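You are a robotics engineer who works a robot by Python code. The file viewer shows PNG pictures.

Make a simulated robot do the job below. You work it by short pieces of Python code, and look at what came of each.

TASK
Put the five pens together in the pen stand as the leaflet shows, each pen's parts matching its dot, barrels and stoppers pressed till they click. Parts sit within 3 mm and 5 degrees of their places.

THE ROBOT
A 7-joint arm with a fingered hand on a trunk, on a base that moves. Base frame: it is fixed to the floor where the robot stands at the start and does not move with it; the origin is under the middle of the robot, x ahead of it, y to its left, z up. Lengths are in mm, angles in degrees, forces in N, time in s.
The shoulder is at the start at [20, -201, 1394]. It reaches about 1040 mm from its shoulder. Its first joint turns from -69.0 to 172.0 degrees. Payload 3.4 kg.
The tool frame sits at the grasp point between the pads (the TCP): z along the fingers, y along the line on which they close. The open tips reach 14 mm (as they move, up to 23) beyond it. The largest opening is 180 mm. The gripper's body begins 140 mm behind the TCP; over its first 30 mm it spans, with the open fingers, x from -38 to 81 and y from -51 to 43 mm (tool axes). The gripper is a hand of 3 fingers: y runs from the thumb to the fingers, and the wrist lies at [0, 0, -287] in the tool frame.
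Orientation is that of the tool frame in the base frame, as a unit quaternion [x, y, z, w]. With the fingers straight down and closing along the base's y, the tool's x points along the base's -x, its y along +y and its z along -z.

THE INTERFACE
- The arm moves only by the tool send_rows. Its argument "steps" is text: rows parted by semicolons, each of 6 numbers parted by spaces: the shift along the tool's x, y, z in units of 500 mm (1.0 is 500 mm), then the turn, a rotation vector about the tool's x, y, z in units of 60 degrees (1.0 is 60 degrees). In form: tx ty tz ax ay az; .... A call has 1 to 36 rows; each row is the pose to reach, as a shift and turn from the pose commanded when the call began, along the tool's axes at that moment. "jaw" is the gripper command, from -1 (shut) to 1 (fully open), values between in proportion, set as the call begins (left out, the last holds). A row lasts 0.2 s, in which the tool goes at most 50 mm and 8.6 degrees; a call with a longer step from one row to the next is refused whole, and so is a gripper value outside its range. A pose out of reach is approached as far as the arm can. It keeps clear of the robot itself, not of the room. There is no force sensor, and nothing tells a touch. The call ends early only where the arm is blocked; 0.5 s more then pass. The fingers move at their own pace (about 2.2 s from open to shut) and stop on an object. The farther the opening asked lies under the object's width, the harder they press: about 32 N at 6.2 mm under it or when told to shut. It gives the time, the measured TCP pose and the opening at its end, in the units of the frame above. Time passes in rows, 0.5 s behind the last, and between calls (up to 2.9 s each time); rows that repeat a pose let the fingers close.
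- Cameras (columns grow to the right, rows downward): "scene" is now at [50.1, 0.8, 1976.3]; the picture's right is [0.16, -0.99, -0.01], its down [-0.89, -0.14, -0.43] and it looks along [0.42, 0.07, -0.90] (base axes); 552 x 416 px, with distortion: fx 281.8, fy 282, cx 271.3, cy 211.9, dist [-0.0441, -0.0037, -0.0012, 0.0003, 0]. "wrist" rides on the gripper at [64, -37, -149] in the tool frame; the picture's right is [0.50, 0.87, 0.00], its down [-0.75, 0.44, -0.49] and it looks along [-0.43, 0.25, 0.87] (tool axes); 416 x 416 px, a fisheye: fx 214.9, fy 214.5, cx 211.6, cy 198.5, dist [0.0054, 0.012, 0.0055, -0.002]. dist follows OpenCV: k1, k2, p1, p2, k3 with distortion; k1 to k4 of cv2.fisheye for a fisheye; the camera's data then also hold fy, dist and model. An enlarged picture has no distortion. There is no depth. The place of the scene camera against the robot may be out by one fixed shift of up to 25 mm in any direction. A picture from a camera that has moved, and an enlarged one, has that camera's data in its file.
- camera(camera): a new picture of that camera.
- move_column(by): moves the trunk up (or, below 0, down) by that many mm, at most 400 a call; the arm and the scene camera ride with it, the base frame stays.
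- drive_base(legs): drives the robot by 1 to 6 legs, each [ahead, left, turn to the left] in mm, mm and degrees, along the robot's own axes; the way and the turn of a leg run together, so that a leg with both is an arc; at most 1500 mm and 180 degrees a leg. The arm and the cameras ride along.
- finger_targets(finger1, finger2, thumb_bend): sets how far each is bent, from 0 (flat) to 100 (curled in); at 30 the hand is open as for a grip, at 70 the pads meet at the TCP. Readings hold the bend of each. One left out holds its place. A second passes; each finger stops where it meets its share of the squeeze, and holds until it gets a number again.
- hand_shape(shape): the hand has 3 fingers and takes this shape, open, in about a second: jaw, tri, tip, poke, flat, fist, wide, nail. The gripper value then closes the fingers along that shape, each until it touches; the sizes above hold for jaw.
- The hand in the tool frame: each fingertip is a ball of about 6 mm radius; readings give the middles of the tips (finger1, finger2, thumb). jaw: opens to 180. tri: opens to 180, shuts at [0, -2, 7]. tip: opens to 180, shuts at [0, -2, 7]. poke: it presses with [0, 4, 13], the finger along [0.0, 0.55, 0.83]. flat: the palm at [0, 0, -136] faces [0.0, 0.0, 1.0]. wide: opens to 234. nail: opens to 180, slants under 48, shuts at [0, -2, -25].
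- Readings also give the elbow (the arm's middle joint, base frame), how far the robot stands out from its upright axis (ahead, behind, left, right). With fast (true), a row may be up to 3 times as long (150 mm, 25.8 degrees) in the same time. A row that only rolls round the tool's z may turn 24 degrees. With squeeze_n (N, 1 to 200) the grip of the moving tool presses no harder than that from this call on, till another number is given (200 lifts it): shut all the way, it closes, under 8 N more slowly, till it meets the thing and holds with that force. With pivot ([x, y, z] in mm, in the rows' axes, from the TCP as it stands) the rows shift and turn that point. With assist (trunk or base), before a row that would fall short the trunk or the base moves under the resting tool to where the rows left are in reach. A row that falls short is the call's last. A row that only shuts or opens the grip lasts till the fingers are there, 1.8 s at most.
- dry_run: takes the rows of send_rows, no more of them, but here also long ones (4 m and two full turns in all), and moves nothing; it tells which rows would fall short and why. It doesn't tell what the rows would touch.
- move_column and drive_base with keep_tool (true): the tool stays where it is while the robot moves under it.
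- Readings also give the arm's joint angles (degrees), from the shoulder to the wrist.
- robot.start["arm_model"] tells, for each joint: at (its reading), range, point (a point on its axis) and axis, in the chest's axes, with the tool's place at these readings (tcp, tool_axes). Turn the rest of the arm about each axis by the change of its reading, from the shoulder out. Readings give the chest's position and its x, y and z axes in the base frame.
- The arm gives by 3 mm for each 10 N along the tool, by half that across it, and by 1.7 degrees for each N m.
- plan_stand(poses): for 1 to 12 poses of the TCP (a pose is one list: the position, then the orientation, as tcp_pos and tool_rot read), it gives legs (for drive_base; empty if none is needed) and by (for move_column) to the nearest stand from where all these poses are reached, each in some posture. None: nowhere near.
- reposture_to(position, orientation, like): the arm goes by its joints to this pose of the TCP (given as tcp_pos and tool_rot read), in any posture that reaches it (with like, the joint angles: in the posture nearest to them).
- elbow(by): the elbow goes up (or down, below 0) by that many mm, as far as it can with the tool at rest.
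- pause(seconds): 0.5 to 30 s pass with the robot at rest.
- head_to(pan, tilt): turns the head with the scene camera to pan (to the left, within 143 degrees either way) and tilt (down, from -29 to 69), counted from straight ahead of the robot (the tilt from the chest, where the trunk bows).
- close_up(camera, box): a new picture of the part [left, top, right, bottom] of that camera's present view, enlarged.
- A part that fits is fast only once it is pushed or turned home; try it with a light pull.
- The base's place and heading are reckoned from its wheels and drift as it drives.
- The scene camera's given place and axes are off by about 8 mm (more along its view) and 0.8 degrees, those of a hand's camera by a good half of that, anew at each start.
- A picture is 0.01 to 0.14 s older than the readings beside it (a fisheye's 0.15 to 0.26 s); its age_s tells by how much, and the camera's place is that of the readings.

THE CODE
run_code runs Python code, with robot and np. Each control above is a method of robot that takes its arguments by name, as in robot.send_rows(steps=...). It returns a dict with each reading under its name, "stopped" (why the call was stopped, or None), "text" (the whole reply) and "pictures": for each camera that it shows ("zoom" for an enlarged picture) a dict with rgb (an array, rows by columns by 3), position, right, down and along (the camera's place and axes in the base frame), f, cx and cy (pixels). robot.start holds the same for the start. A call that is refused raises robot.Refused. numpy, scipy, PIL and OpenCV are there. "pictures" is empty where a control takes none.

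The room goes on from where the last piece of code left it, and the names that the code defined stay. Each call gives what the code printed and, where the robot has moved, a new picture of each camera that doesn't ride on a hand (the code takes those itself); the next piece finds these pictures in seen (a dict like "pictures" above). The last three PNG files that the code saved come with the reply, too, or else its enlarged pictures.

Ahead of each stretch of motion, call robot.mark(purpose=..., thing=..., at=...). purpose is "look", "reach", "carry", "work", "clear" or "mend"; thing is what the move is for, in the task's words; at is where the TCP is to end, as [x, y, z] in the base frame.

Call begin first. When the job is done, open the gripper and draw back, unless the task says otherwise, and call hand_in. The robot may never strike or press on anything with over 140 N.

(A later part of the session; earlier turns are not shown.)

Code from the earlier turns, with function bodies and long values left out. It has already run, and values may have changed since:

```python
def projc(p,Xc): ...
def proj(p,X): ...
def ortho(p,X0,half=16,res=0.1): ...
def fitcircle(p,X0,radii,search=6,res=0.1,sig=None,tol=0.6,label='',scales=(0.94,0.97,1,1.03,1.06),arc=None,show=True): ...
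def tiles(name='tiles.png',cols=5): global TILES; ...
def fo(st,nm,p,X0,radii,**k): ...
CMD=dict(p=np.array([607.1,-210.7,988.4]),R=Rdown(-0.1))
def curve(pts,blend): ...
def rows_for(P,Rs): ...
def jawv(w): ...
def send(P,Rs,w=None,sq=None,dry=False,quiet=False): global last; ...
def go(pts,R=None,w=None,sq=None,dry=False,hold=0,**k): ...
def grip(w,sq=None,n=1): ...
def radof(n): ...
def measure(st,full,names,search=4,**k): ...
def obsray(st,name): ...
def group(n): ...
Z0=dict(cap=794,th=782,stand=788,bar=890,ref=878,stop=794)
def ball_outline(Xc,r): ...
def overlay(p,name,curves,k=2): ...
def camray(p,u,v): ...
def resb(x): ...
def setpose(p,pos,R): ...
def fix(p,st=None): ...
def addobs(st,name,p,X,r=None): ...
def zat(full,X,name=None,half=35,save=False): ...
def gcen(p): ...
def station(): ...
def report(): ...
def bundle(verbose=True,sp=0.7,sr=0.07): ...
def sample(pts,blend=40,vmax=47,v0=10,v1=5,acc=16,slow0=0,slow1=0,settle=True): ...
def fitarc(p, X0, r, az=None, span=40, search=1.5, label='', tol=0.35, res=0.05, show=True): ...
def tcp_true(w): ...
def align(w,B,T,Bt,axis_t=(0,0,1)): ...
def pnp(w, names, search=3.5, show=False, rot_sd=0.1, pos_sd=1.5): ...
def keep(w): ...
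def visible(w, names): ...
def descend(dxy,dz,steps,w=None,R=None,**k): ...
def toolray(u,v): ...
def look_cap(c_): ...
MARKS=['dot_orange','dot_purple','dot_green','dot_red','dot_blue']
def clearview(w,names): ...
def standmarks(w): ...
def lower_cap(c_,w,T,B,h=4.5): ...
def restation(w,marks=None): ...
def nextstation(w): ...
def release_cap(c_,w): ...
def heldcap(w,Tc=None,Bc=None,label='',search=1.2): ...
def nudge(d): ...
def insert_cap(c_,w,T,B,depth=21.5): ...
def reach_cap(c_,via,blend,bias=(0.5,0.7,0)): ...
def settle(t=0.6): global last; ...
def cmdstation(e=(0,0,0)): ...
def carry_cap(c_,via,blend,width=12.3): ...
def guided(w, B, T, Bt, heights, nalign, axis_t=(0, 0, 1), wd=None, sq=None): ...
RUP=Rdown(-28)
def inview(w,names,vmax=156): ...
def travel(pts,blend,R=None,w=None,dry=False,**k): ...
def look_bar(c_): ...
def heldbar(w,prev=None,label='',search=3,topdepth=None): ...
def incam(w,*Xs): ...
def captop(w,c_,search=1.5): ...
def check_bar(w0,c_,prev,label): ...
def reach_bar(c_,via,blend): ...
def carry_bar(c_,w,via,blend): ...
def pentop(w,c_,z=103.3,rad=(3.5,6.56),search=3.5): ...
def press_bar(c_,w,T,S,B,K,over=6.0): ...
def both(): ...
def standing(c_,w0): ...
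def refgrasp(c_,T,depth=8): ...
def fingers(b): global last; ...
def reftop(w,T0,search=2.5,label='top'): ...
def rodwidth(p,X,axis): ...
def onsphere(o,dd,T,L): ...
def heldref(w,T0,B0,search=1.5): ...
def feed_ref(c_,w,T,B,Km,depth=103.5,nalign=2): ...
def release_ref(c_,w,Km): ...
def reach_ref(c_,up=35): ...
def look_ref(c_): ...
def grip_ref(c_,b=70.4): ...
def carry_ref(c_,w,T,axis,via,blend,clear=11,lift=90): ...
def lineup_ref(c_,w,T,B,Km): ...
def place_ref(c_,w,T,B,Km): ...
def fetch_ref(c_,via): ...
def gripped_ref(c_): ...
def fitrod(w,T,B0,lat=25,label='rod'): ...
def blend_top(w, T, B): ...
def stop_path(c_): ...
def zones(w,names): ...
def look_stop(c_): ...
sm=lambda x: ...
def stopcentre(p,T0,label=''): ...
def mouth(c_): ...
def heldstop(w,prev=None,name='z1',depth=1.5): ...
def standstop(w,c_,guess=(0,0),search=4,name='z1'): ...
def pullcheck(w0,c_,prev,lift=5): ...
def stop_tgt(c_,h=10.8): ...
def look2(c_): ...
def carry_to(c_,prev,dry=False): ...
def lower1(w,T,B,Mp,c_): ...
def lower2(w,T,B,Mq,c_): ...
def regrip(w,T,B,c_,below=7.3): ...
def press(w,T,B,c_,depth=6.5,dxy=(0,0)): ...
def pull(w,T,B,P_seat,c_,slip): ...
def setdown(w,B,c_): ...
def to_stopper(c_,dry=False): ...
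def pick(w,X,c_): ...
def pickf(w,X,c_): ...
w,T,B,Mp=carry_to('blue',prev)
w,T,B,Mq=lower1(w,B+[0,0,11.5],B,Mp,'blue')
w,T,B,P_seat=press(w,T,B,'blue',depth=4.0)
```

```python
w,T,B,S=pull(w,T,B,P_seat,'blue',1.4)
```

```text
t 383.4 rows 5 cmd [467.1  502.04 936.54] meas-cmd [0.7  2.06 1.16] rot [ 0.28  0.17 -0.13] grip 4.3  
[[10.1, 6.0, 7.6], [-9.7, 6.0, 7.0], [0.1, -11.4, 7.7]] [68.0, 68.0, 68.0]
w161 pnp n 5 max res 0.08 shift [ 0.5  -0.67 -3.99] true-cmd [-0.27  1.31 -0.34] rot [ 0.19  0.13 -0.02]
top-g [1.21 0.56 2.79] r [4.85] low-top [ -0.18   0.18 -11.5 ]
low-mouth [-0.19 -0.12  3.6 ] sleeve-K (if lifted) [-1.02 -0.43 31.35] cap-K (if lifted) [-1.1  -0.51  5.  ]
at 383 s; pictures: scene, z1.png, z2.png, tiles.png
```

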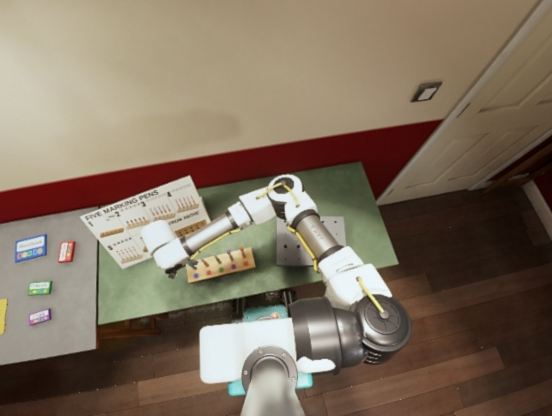

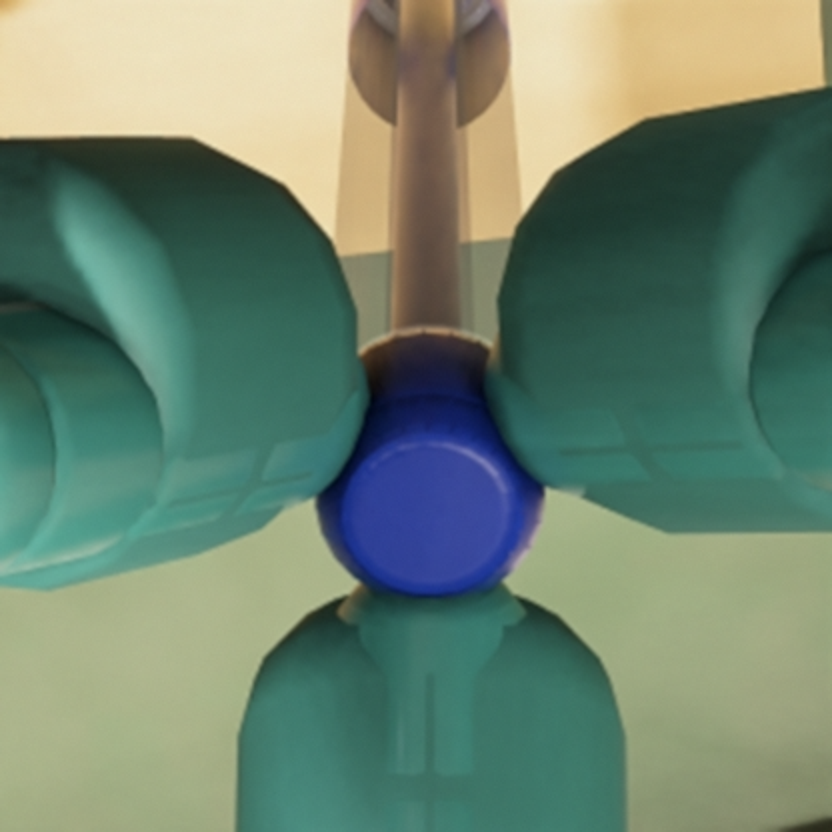

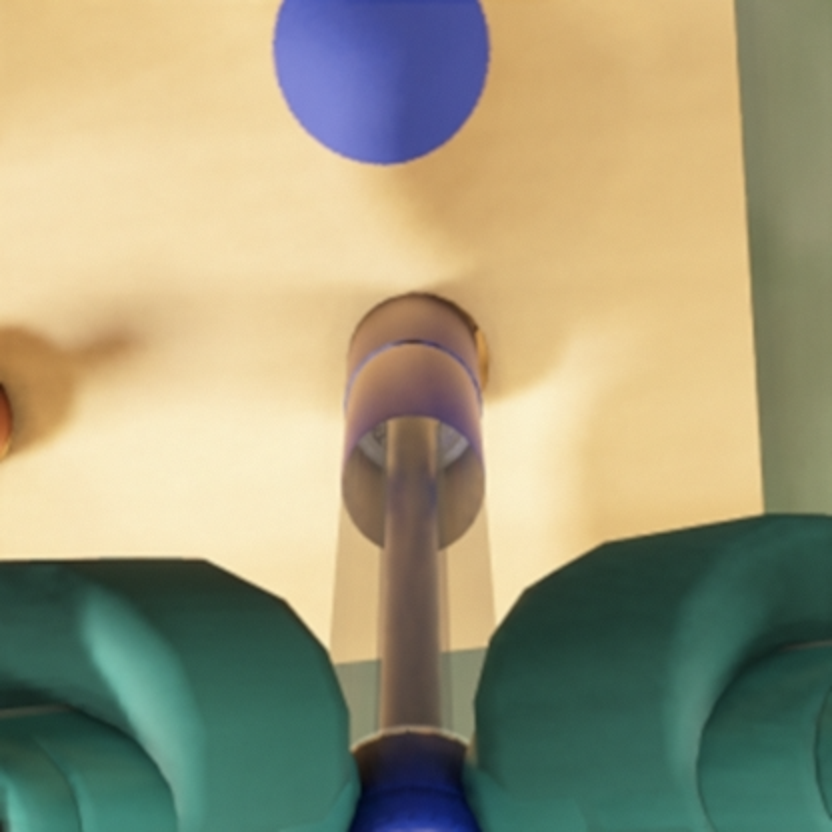

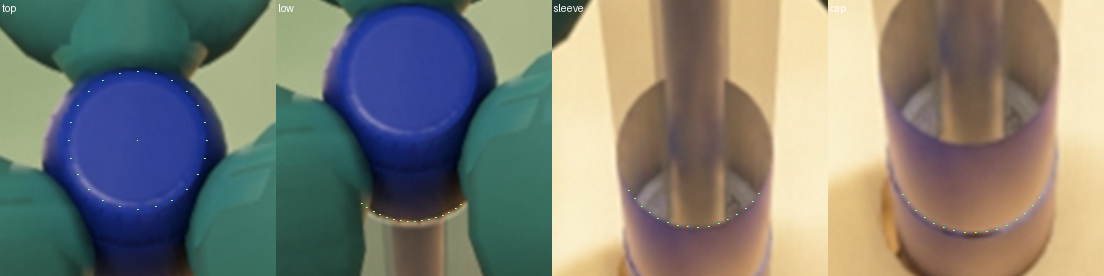

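```python
def setdown(w,B,c_,dz=5.2):
    M=mouth(c_); p0=CMD['p'].copy(); d=np.r_[-(B-M)[:2],-dz]
    robot.mark(purpose='carry',thing=c_+' pen',at=[round(float(x)) for x in p0+d])
    send([p0+d*u for u in (0.4,0.85,1)],[CMD['R']]*3)
    robot.mark(purpose='clear',thing=c_+' pen',at=[round(float(x)) for x in p0+d])
    fingers(64.2)
    w=nextstation(w); pnp(w,inview(w,MARKS),rot_sd=0.2,pos_sd=3,search=4)
    T,B,p=standstop(w,c_); tiles(); return w
w=setdown(w,B,'blue')
def to_stopper(c_,dry=False):
    tgt=stop_tgt(c_,10.4)+[-0.8,-0.7,0]
    pts=[np.r_[CMD['p'][:2],968],np.array([510,230,966.]),np.array([503,125,880.]),tgt+[5,0,42],tgt]
    if dry: return travel(pts,[20,60,60,25],R=RUP,dry=True)
    robot.mark(purpose='reach',thing=c_+' stopper',at=[round(float(x)) for x in tgt])
    travel(pts,[20,60,60,25],R=RUP); settle(0.5)
    return look2(c_)
to_stopper('green',dry=True);
```

```text
t 384.3 rows 3 cmd [467.29 502.17 931.34] meas-cmd [0.31 1.93 2.36] rot [ 0.36  0.03 -0.13] grip 4.3  
t 385.3 bend [64.0, 64.0, 64.0] tips [[16.8, 10.1, 6.9], [-16.5, 10.2, 7.1], [-0.9, -19.4, 7.0]] radii [19.6 19.4 19.4] grip 19.2 None
w162 pnp n 5 max res 0.08 shift [0.06 0.36 0.85] true-cmd [-0.14  1.24  0.54] rot [ 0.05  0.15 -0.05]
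top-mouth [ 0.44 -0.26 11.5 ] [4.96] low-top [ -0.4    0.14 -11.5 ] top-g [1.35 0.58 3.52]
every row is in reach
fingertips at the last pose, as now bent (base frame): [[446.0, -24.0, 804.0], [476.0, -40.0, 804.0], [447.0, -58.0, 804.0]]
at 385 s; pictures: scene, z1.png, tiles.png
```

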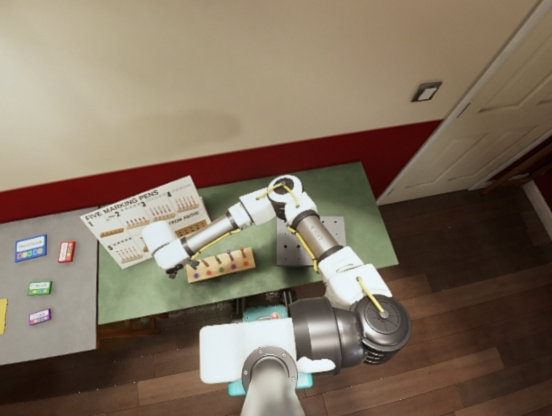

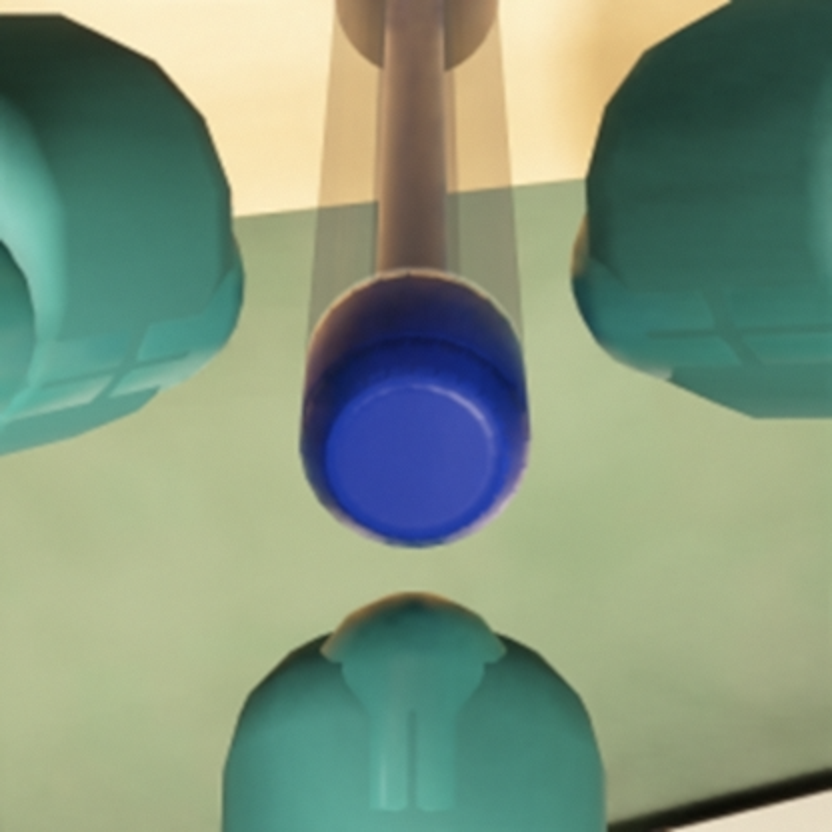

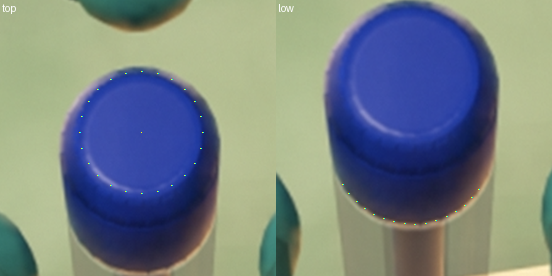

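```python
w,X=to_stopper('green')
```

```text
t 389.7 rows 21 cmd [456.3  -42.18 810.14] meas-cmd [-1.1   1.98  2.96] rot [ 0.28  0.17 -0.13] grip 19.5  
['th0', 'th2']
w163 pnp n 2 max res 0.01 shift [0.07 0.14 0.49] true-cmd [-0.69 -0.1   0.21] rot [ 0.18  0.15 -0.05]
outer [6.653] low-outer [-0.18  0.1  -8.3 ]
centre-g [0.72 0.3 ] centre-map [ 0.01 -0.18] balls over tray 10.91 [[16.8, 10.1, 6.9], [-16.5, 10.2, 7.1], [-0.9, -19.4, 7.0]]
at 390 s; pictures: scene, z1.png, tiles.png
```

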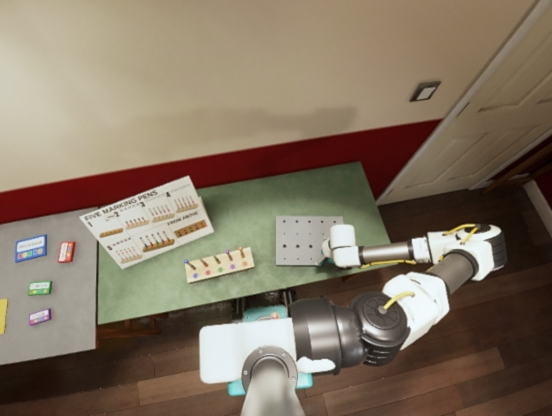

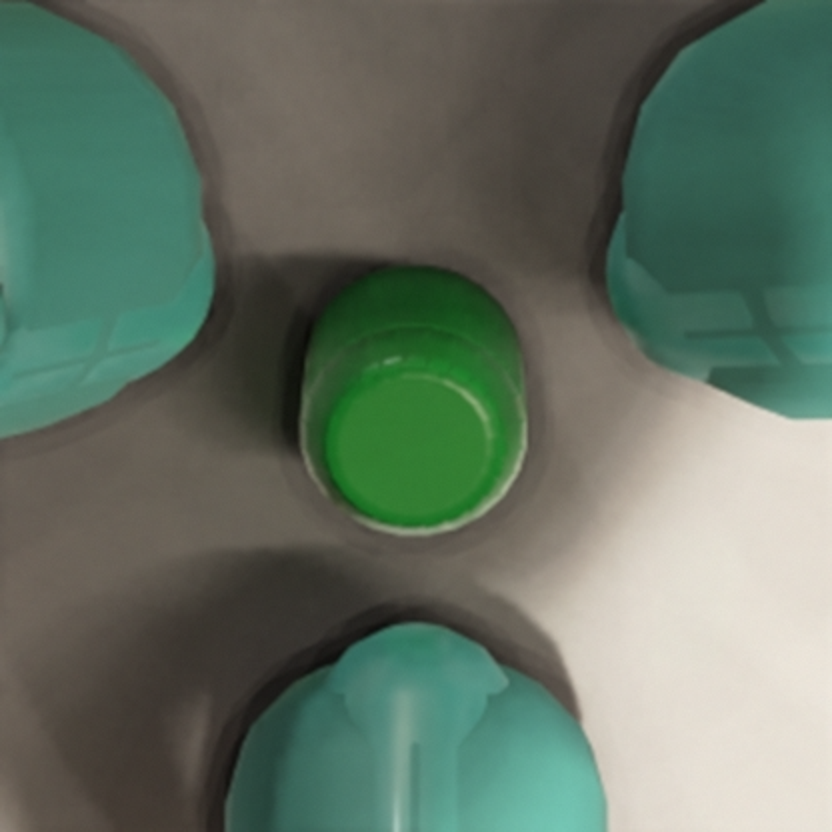

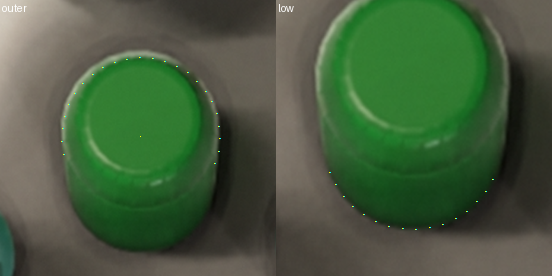

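```python
g=gcen(w); d=np.r_[(X-g)[:2]-[0.4,0.3],10.15-(g[2]-Z0['th'])]; print(d.round(2))
nudge(d)
w,T,B=pickf(w,X,'green'); print('balls over tray',gcen(w)[2]-Z0['th'])
prev=incam(w,T,B); r=carry_to('green',prev,dry=True)
```

```text
[ 0.32 -0.   -0.76]
t 390.6 rows 1 cmd [456.62 -42.18 809.39] meas-cmd [-0.62  1.88  2.21] rot [ 0.36  0.03 -0.13] grip 19.5  
t 391.9 bend [68.0, 67.0, 68.0] tips [[10.0, 5.7, 8.0], [-10.0, 6.1, 7.9], [0.4, -12.0, 8.1]] radii [11.5 11.7 12. ] grip 4.9 None
[[10.0, 5.7, 8.0], [-10.0, 6.1, 7.9], [0.0, -11.1, 7.6]] [67.0, 68.0, 68.0]
w164 pnp n 2 max res 0.01 shift [-0.45  0.09 -0.16] true-cmd [-1.16  0.03  0.04] rot [ 0.25  0.13 -0.04]
top-g [0.82 0.06 1.61] r [4.88] low-top [ -0.24  -0.12 -11.5 ]
low-start [-0.29 -0.22]
balls over tray 9.986124762349164
every row is in reach
fingertips at the last pose, as now bent (base frame): [[482.0, 412.0, 953.0], [500.0, 403.0, 953.0], [483.0, 393.0, 953.0]]
at 393 s; pictures: scene, z1.png, tiles.png
```

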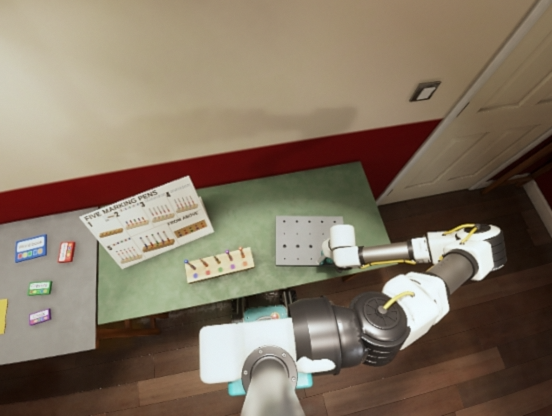

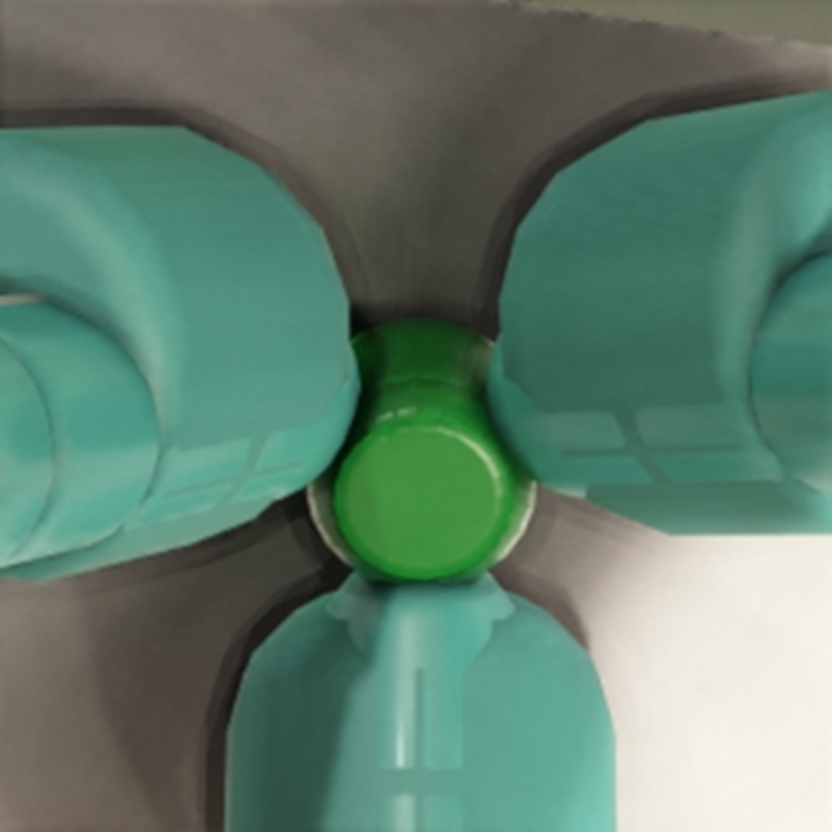

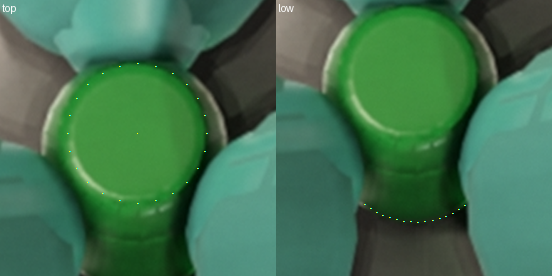

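```python
w,T,B,Mp=carry_to('green',prev)
```

```text
t 397.1 rows 20 cmd [487.68 400.9  959.59] meas-cmd [1.02 0.5  2.01] rot [ 0.36  0.03 -0.13] grip 4.7  
[[10.0, 5.7, 8.0], [-10.0, 6.1, 7.9], [0.0, -11.1, 7.6]] [68.0, 68.0, 68.0]
w165 pnp n 5 max res 0.05 shift [ 0.52 -0.29  0.29] true-cmd [-0.44  0.34  0.6 ] rot [ 0.23  0.13 -0.08]
top-g [0.87 0.36 1.61] r [4.84] low-top [ -0.06  -0.04 -11.5 ]
mouth-map [ 0.67  0.62 -0.  ] [3.46 6.5 ] 222 0.05
at 398 s; pictures: scene, z1.png, tiles.png
```

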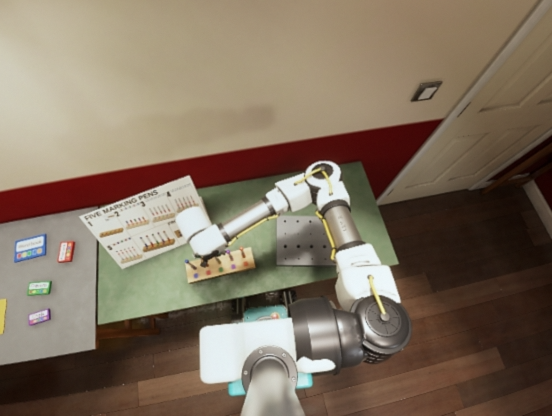

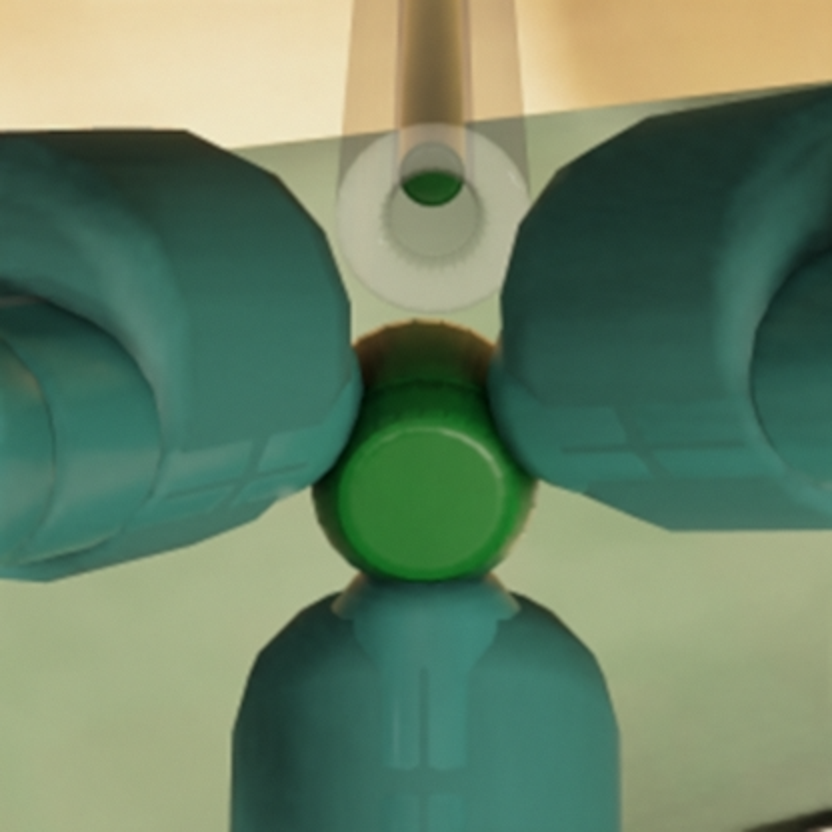

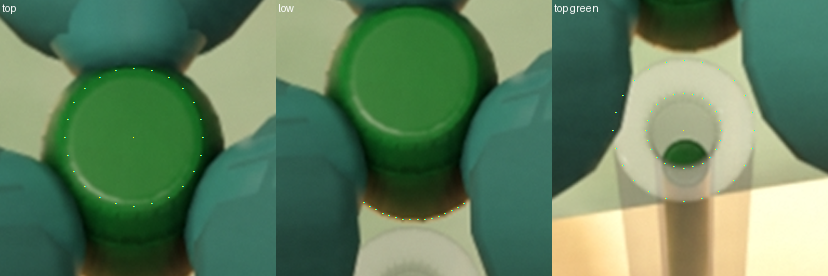

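```python
w,T,B,Mq=lower1(w,B+[0,0,11.5],B,Mp,'green')
if np.linalg.norm((B-Mq)[:2])<1.0 and abs((B-Mq)[2]-8)<1.6:
    w,T,B=lower2(w,T,B,Mq,'green')
```

```text
t 398.9 rows 6 cmd [484.01 401.44 941.18] meas-cmd [-0.21  0.86  1.52] rot [ 0.36  0.03 -0.13] grip 4.7  
w166 pnp n 5 max res 0.06 shift [-0.15  0.46 -0.41] true-cmd [-0.59  0.75  0.2 ] rot [ 0.16  0.16 -0.01]
top-g [0.87 0.36 1.61] r [4.84] low-top [ -0.04  -0.04 -11.5 ]
low-mouth [-0.12  0.41  7.59] rim-mouth [-0.04  0.16  0.  ]
t 400.5 rows 5 cmd [484.12 401.11 933.58] meas-cmd [1.48 0.69 2.62] rot [ 0.36  0.03 -0.13] grip 4.4  
[[10.0, 5.7, 8.0], [-10.0, 6.1, 7.9], [0.0, -11.1, 7.6]] [68.0, 68.0, 68.0]
w167 pnp n 5 max res 0.1 shift [0.49 0.67 2.25] true-cmd [0.03 1.01 2.5 ] rot [ 0.12  0.19 -0.03]
top-g [0.98 0.3  1.61] r [4.85] low-top [ -0.1    0.04 -11.5 ]
low-mouth [0.66 0.28 2.31]
at 401 s; pictures: scene, z1.png, tiles.png
```

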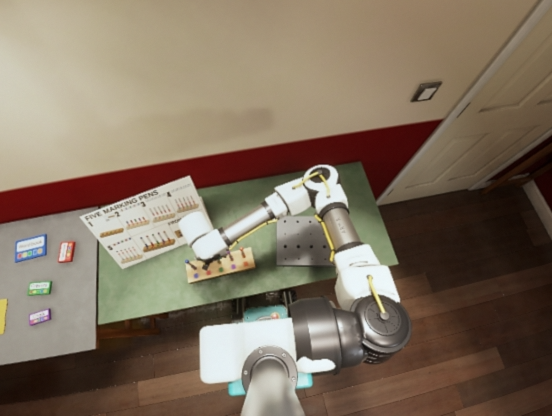

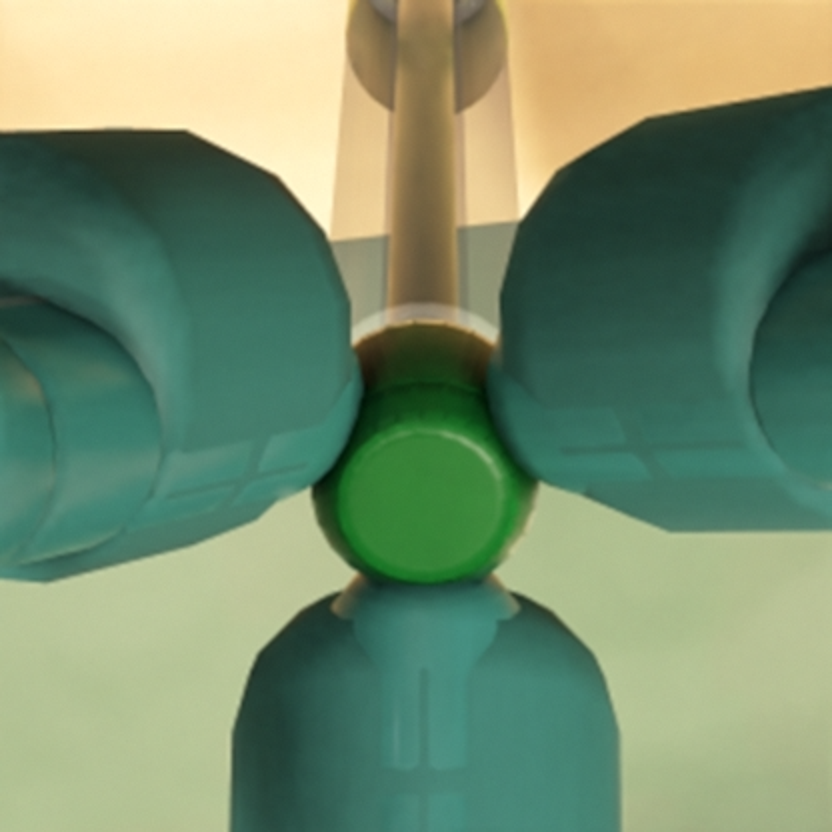

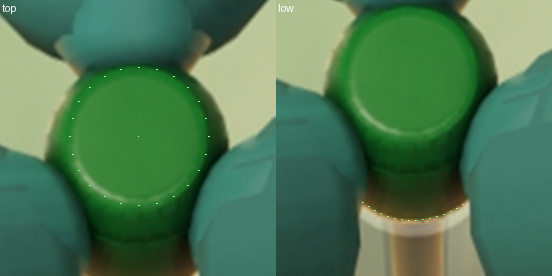

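```python
w,T,B,P_seat=press(w,T,B,'green',depth=4.7,dxy=(-0.4,0))
```

```text
t 401.6 rows 4 cmd [483.72 399.7  928.88] meas-cmd [2.18 2.4  2.72] rot [ 0.36  0.03 -0.13] grip 4.2  
[[10.0, 5.7, 8.0], [-8.9, 5.8, 6.8], [-0.3, -11.3, 6.9]] [68.0, 68.0, 68.0]
w168 pnp n 5 max res 0.06 shift [-0.13  0.14  0.68] true-cmd [-0.14  1.36  3.17] rot [0.26 0.09 0.01]
top-mouth [ 1.21 -0.01 11.5 ] [4.84] low-top [ -0.2    0.22 -11.5 ] top-g [1.33 0.4  3.33]
at 402 s; pictures: scene, z1.png, tiles.png
```

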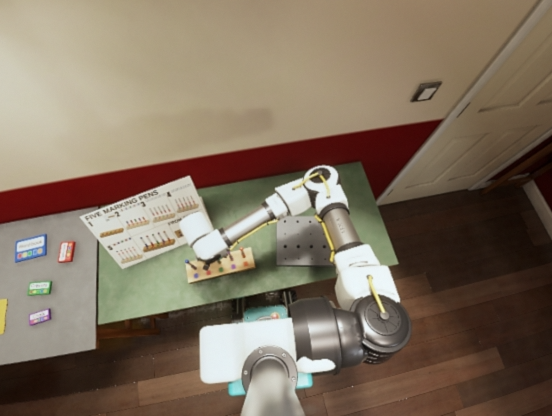

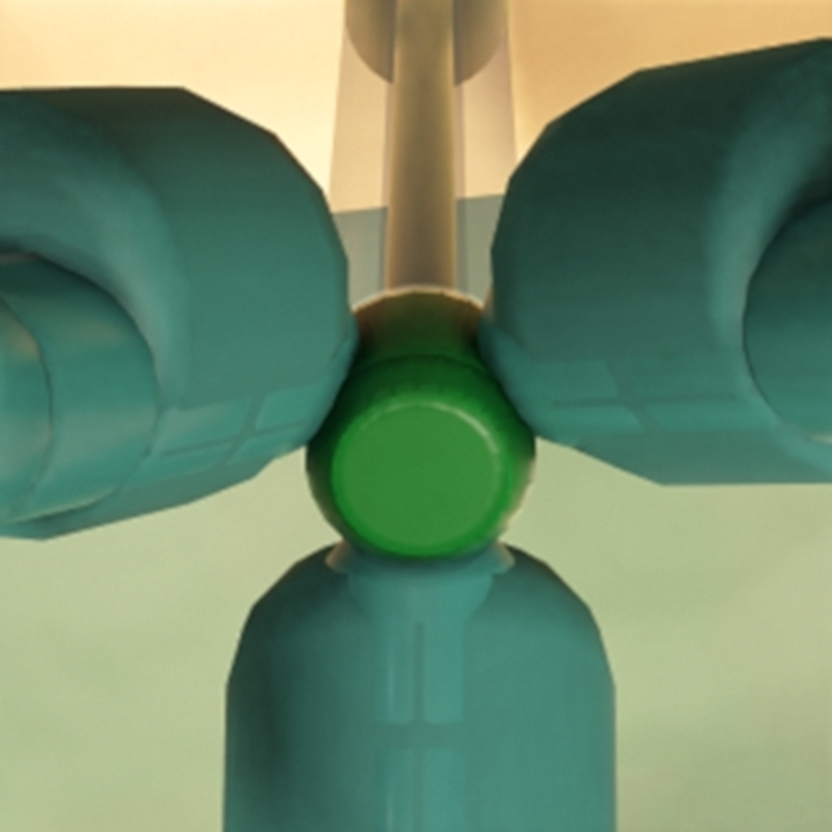

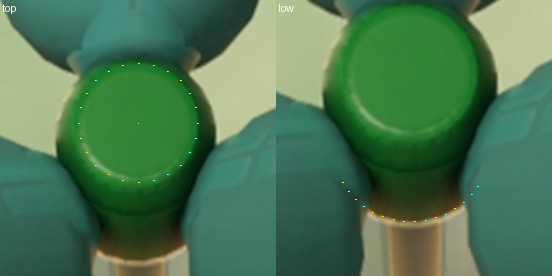

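```python
w,T,B,S=pull(w,T,B,P_seat,'green',1.2)
```

```text
t 402.7 rows 5 cmd [483.72 401.11 937.38] meas-cmd [1.38 2.39 2.02] rot [ 0.36  0.03 -0.13] grip 4.4  
[[10.0, 5.7, 8.0], [-9.9, 5.9, 8.1], [-0.3, -11.2, 7.9]] [67.0, 68.0, 68.0]
w169 pnp n 5 max res 0.09 shift [ 0.16 -0.05 -3.67] true-cmd [ 0.01  1.23 -0.5 ] rot [ 0.22  0.12 -0.01]
top-g [1.21 0.51 3.33] r [4.84] low-top [ -0.2   0.1 -11.5]
low-mouth [1.05 1.48 4.83] sleeve-K (if lifted) [ 0.53  1.04 31.35] cap-K (if lifted) [0.37 0.85 5.  ]
at 403 s; pictures: scene, z1.png, z2.png, tiles.png
```

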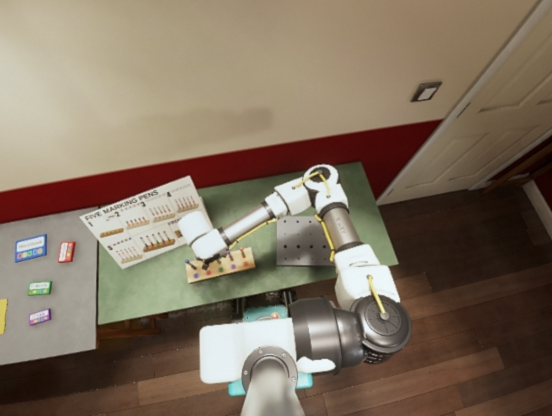

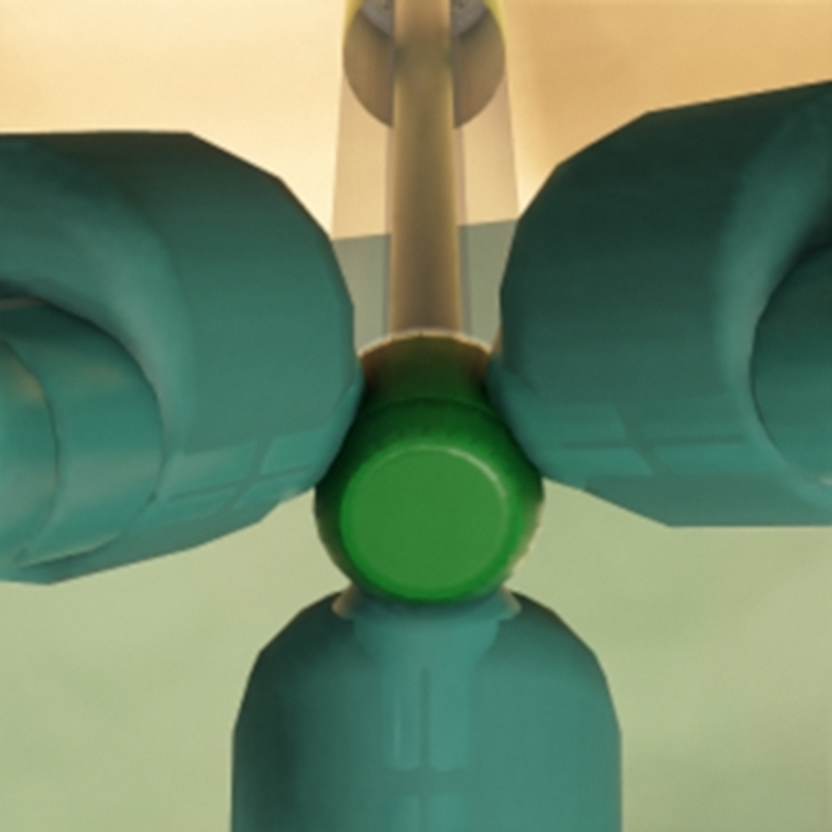

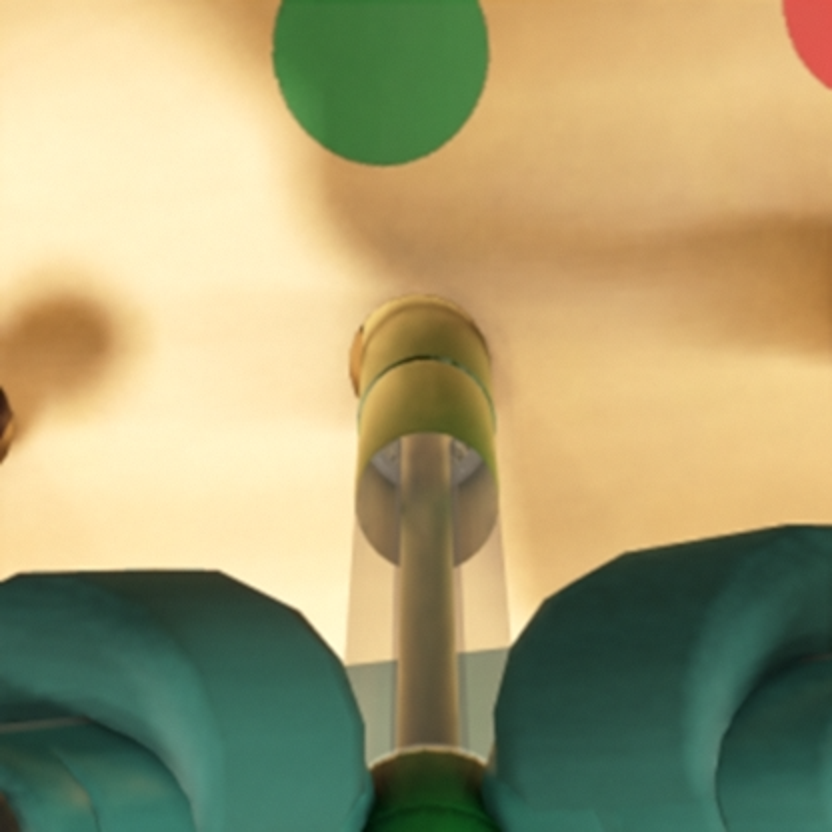

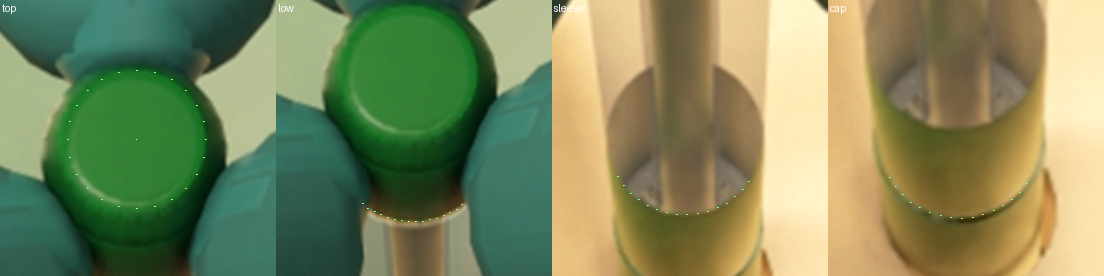

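```python
w=setdown(w,B,'green',dz=6.0)
to_stopper('red',dry=True);
```

```text
t 403.6 rows 3 cmd [482.67 399.63 931.38] meas-cmd [1.43 2.67 3.12] rot [ 0.36  0.03 -0.13] grip 4.4  
t 404.7 bend [64.0, 64.0, 64.0] tips [[17.4, 9.5, 7.0], [-16.9, 10.4, 6.8], [0.0, -19.4, 7.8]] radii [19.8 19.8 19.4] grip 18.5 None
w170 pnp n 5 max res 0.08 shift [ 0.23 -0.07  1.8 ] true-cmd [0.27 1.2  1.31] rot [ 0.19  0.11 -0.03]
top-mouth [ 0.99 -0.72 11.5 ] [4.96] low-top [ -0.78   0.26 -11.5 ] top-g [ 1.75 -0.07  2.7 ]
every row is in reach
fingertips at the last pose, as now bent (base frame): [[440.0, -80.0, 804.0], [470.0, -96.0, 804.0], [441.0, -113.0, 804.0]]
at 405 s; pictures: scene, z1.png, tiles.png
```

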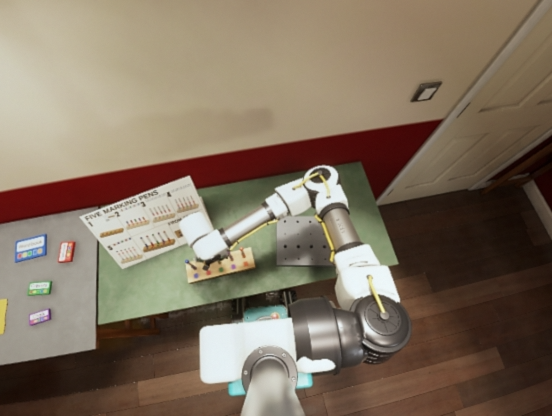

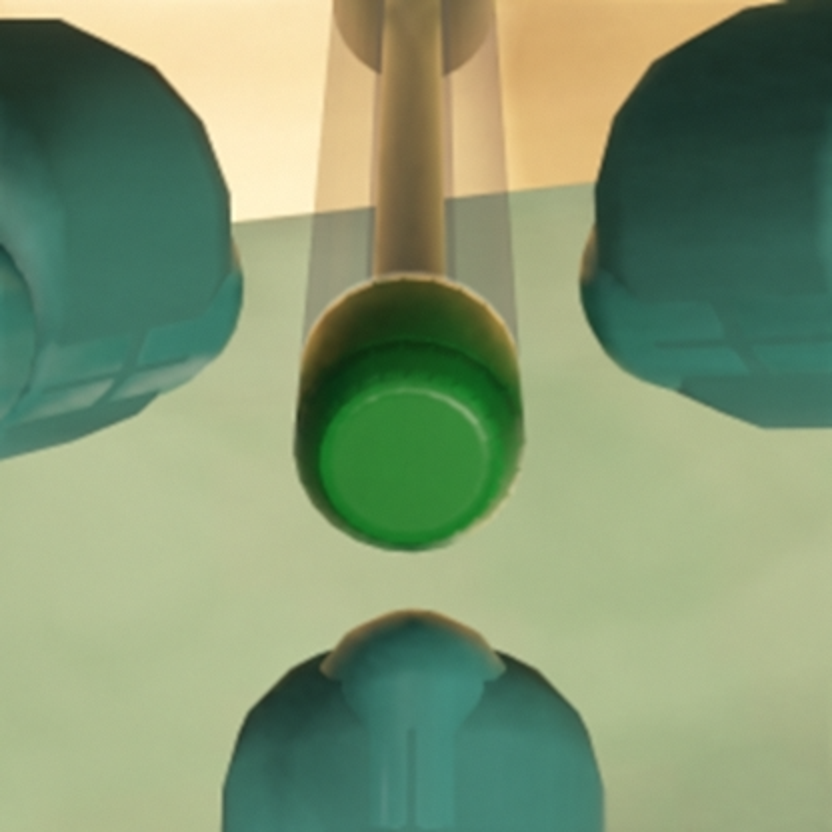

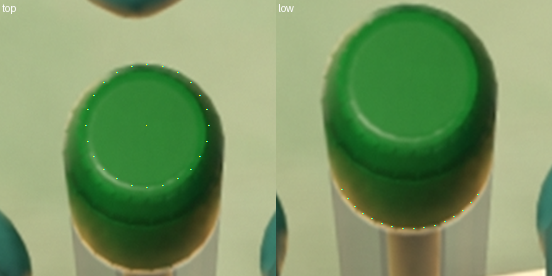

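```python
w,X=to_stopper('red')
```

```text
t 409.1 rows 20 cmd [450.49 -98.19 810.14] meas-cmd [-0.99  2.39  2.86] rot [ 0.36  0.03 -0.13] grip 19.1  
['th1', 'th4']
w171 pnp n 2 max res 0.0 shift [-0.03  0.45  0.18] true-cmd [-0.82  0.21 -0.12] rot [ 0.29  0.12 -0.01]
outer [6.594] low-outer [-0.24  0.14 -8.3 ]
centre-g [0.78 0.  ] centre-map [-0.06 -0.16] balls over tray 10.58 [[17.4, 9.5, 7.0], [-16.9, 10.4, 6.8], [0.0, -19.4, 7.8]]
at 410 s; pictures: scene, z1.png, tiles.png
```

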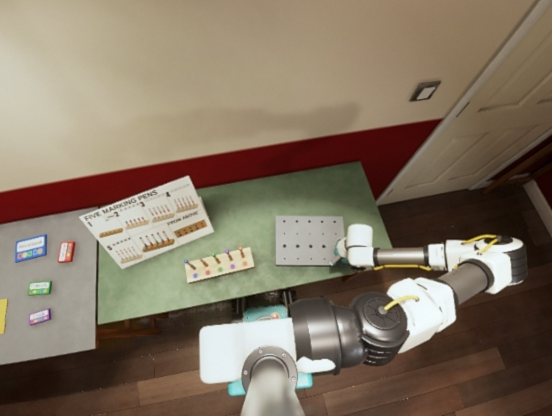

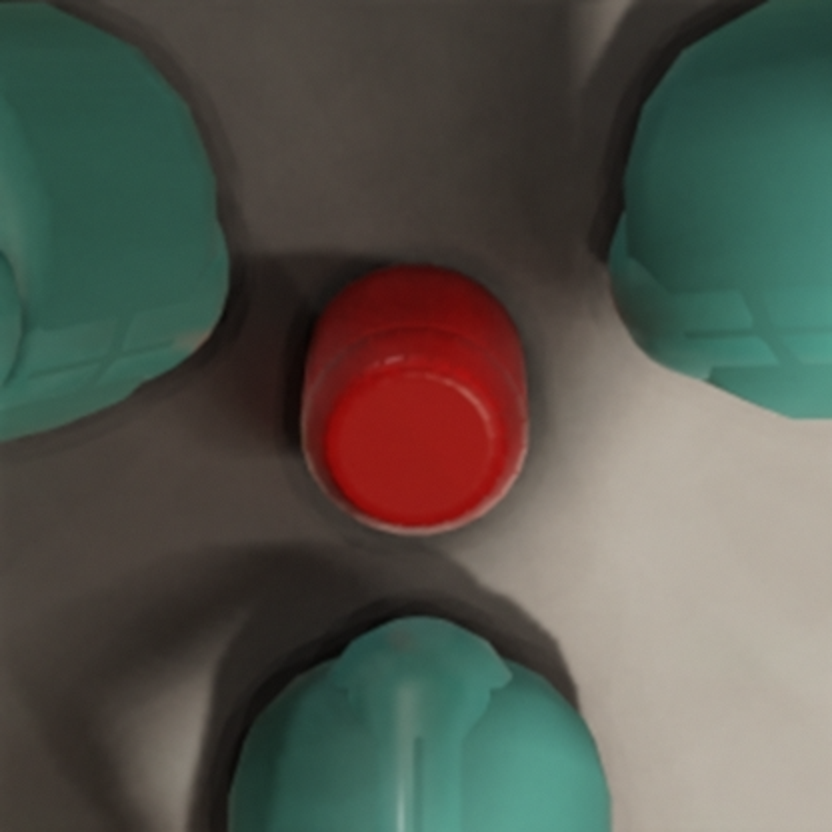

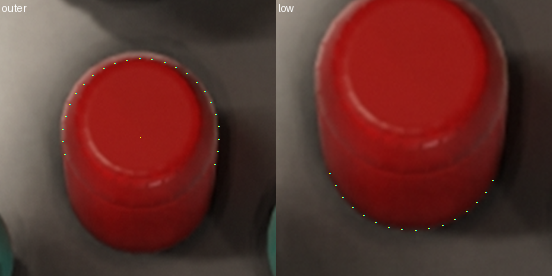

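```python
g=gcen(w); d=np.r_[(X-g)[:2]-[0.3,0.2],10.15-(g[2]-Z0['th'])]; print(d.round(2))
nudge(d)
w,T,B=pickf(w,X,'red'); print('balls over tray',gcen(w)[2]-Z0['th'])
prev=incam(w,T,B); r=carry_to('red',prev,dry=True)
```

```text
[ 0.48 -0.2  -0.43]
t 410.0 rows 1 cmd [450.96 -98.38 809.71] meas-cmd [-0.96  2.18  2.99] rot [ 0.36  0.03 -0.13] grip 19.1  
t 410.8 bend [67.0, 67.0, 68.0] tips [[9.7, 5.4, 8.0], [-10.5, 6.3, 8.6], [-0.2, -11.7, 8.0]] radii [11.1 12.2 11.7] grip 6.3 None
[[10.0, 6.0, 6.7], [-10.0, 5.9, 7.9], [-0.5, -10.9, 8.0]] [68.0, 68.0, 68.0]
  weak th4 120 0.075
w172 pnp n 1 max res 0.0 shift [0.4  0.13 0.34] true-cmd [-0.38  0.35  0.24] rot [0.21 0.11 0.01]
top-g [ 1.46 -0.05  1.09] r [4.88] low-top [ -1.08   0.48 -11.5 ]
low-start [0.52 0.36]
balls over tray 10.510185465936729
every row is in reach
fingertips at the last pose, as now bent (base frame): [[474.0, 464.0, 954.0], [492.0, 454.0, 953.0], [475.0, 444.0, 953.0]]
at 411 s; pictures: scene, z1.png, tiles.png
```

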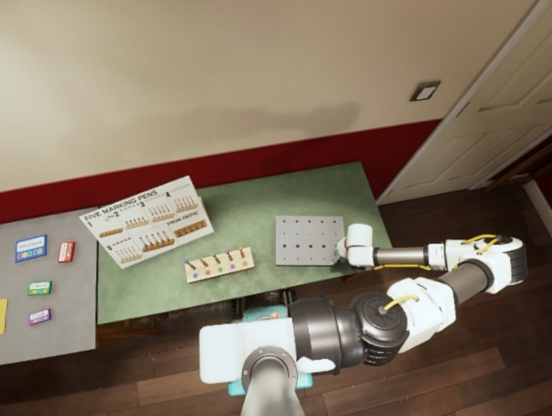

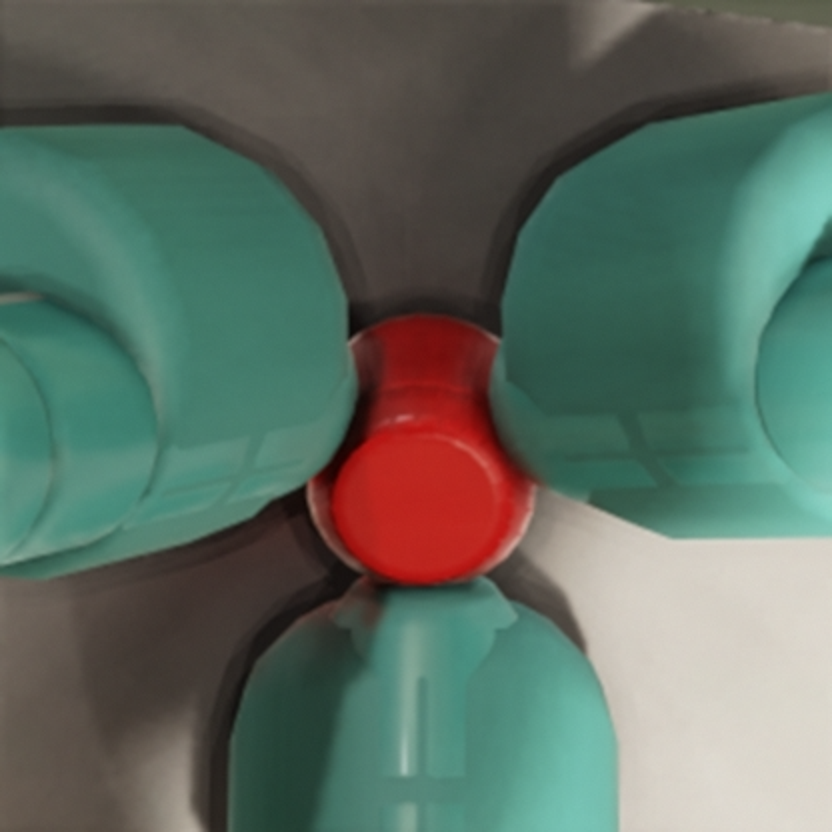

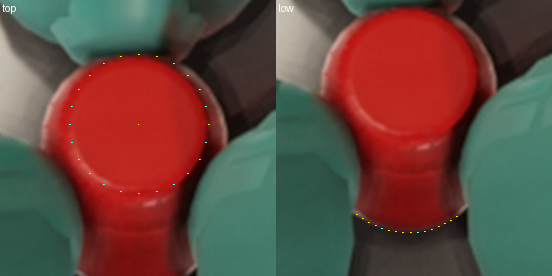

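```python
w,T,B,Mp=carry_to('red',prev)
```

```text
t 416.1 rows 22 cmd [479.86 452.19 959.59] meas-cmd [-0.26  0.81  1.91] rot [ 0.36  0.03 -0.13] grip 4.2  
[[10.0, 6.6, 7.8], [-10.0, 5.9, 7.9], [-0.5, -10.9, 8.0]] [68.0, 68.0, 68.0]
w173 pnp n 5 max res 0.07 shift [ 0.35 -0.28  0.72] true-cmd [-0.65  0.6   1.02] rot [ 0.27  0.16 -0.01]
top-g [1.59 0.05 1.08] r [4.79] low-top [ -0.78   0.42 -11.5 ]
mouth-map [-0.7   0.52 -0.  ] [3.45 6.47] 232 0.051
at 417 s; pictures: scene, z1.png, tiles.png
```

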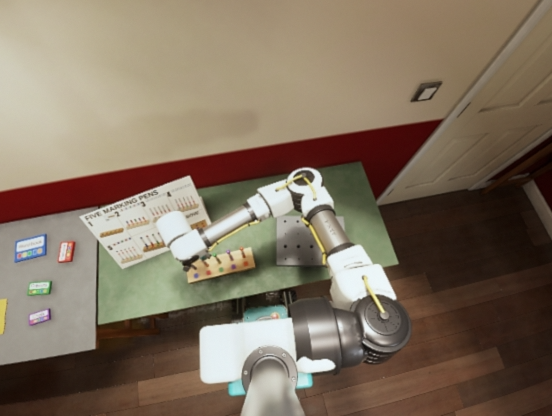

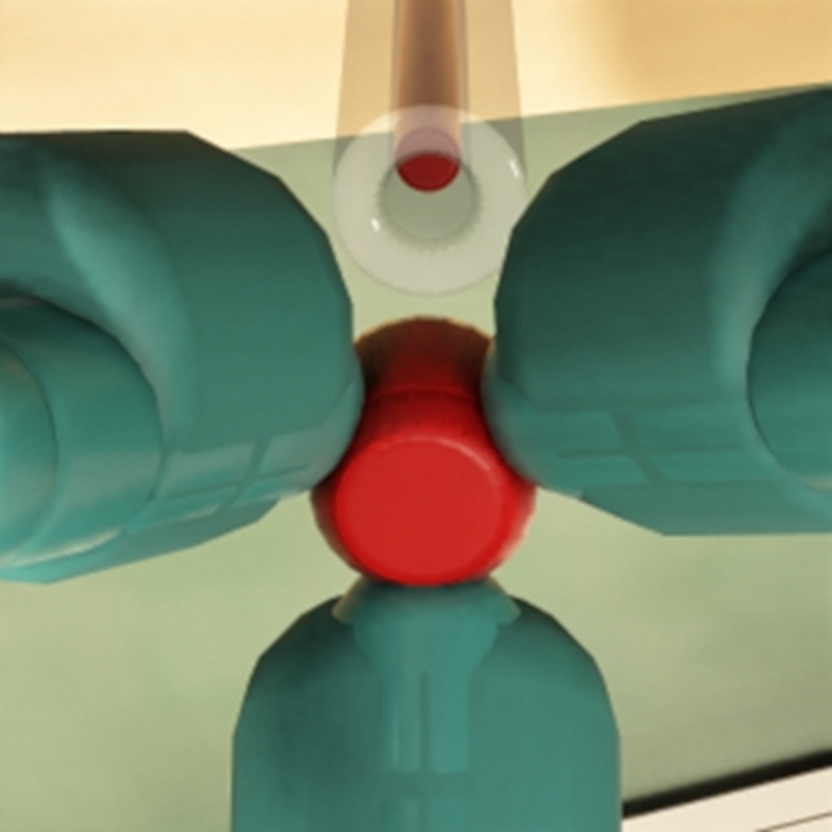

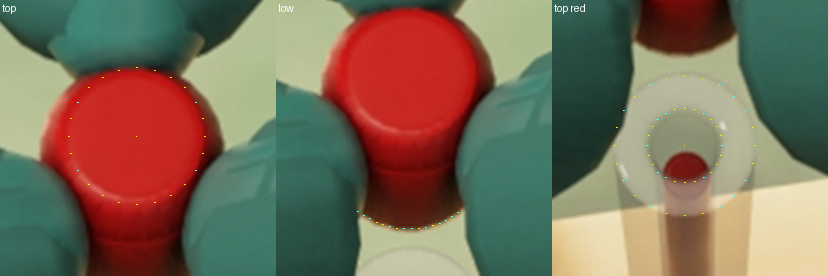

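```python
w,T,B,Mq=lower1(w,T-[0.3,0,0],B,Mp,'red')
if np.linalg.norm((B-Mq)[:2])<1.0 and abs((B-Mq)[2]-8)<1.6:
    w,T,B=lower2(w,T,B,Mq,'red')
```

```text
t 418.1 rows 6 cmd [474.29 452.86 941.24] meas-cmd [1.31 1.94 2.46] rot [ 0.34  0.11 -0.12] grip 4.2  
w174 pnp n 5 max res 0.06 shift [ 0.62  0.6  -0.18] true-cmd [0.03 1.07 0.88] rot [0.23 0.05 0.  ]
top-g [1.59 0.72 1.14] r [4.83] low-top [ -0.36  -0.6  -11.5 ]
low-mouth [0.69 0.5  7.88] rim-mouth [-0.14  0.16  0.  ]
t 419.8 rows 5 cmd [473.53 452.43 933.36] meas-cmd [0.47 0.67 2.64] rot [ 0.31 -0.   -0.01] grip 4.1  
[[9.8, 6.0, 7.2], [-10.0, 5.9, 7.9], [0.9, -11.2, 7.4]] [68.0, 68.0, 68.0]
w175 pnp n 5 max res 0.05 shift [-0.15  0.2   1.43] true-cmd [-0.1   1.13  2.32] rot [ 0.22  0.04 -0.03]
top-g [1.83 0.66 1.14] r [4.88] low-top [ -0.38  -0.48 -11.5 ]
low-mouth [0.08 0.11 1.44]
at 420 s; pictures: scene, z1.png, tiles.png
```

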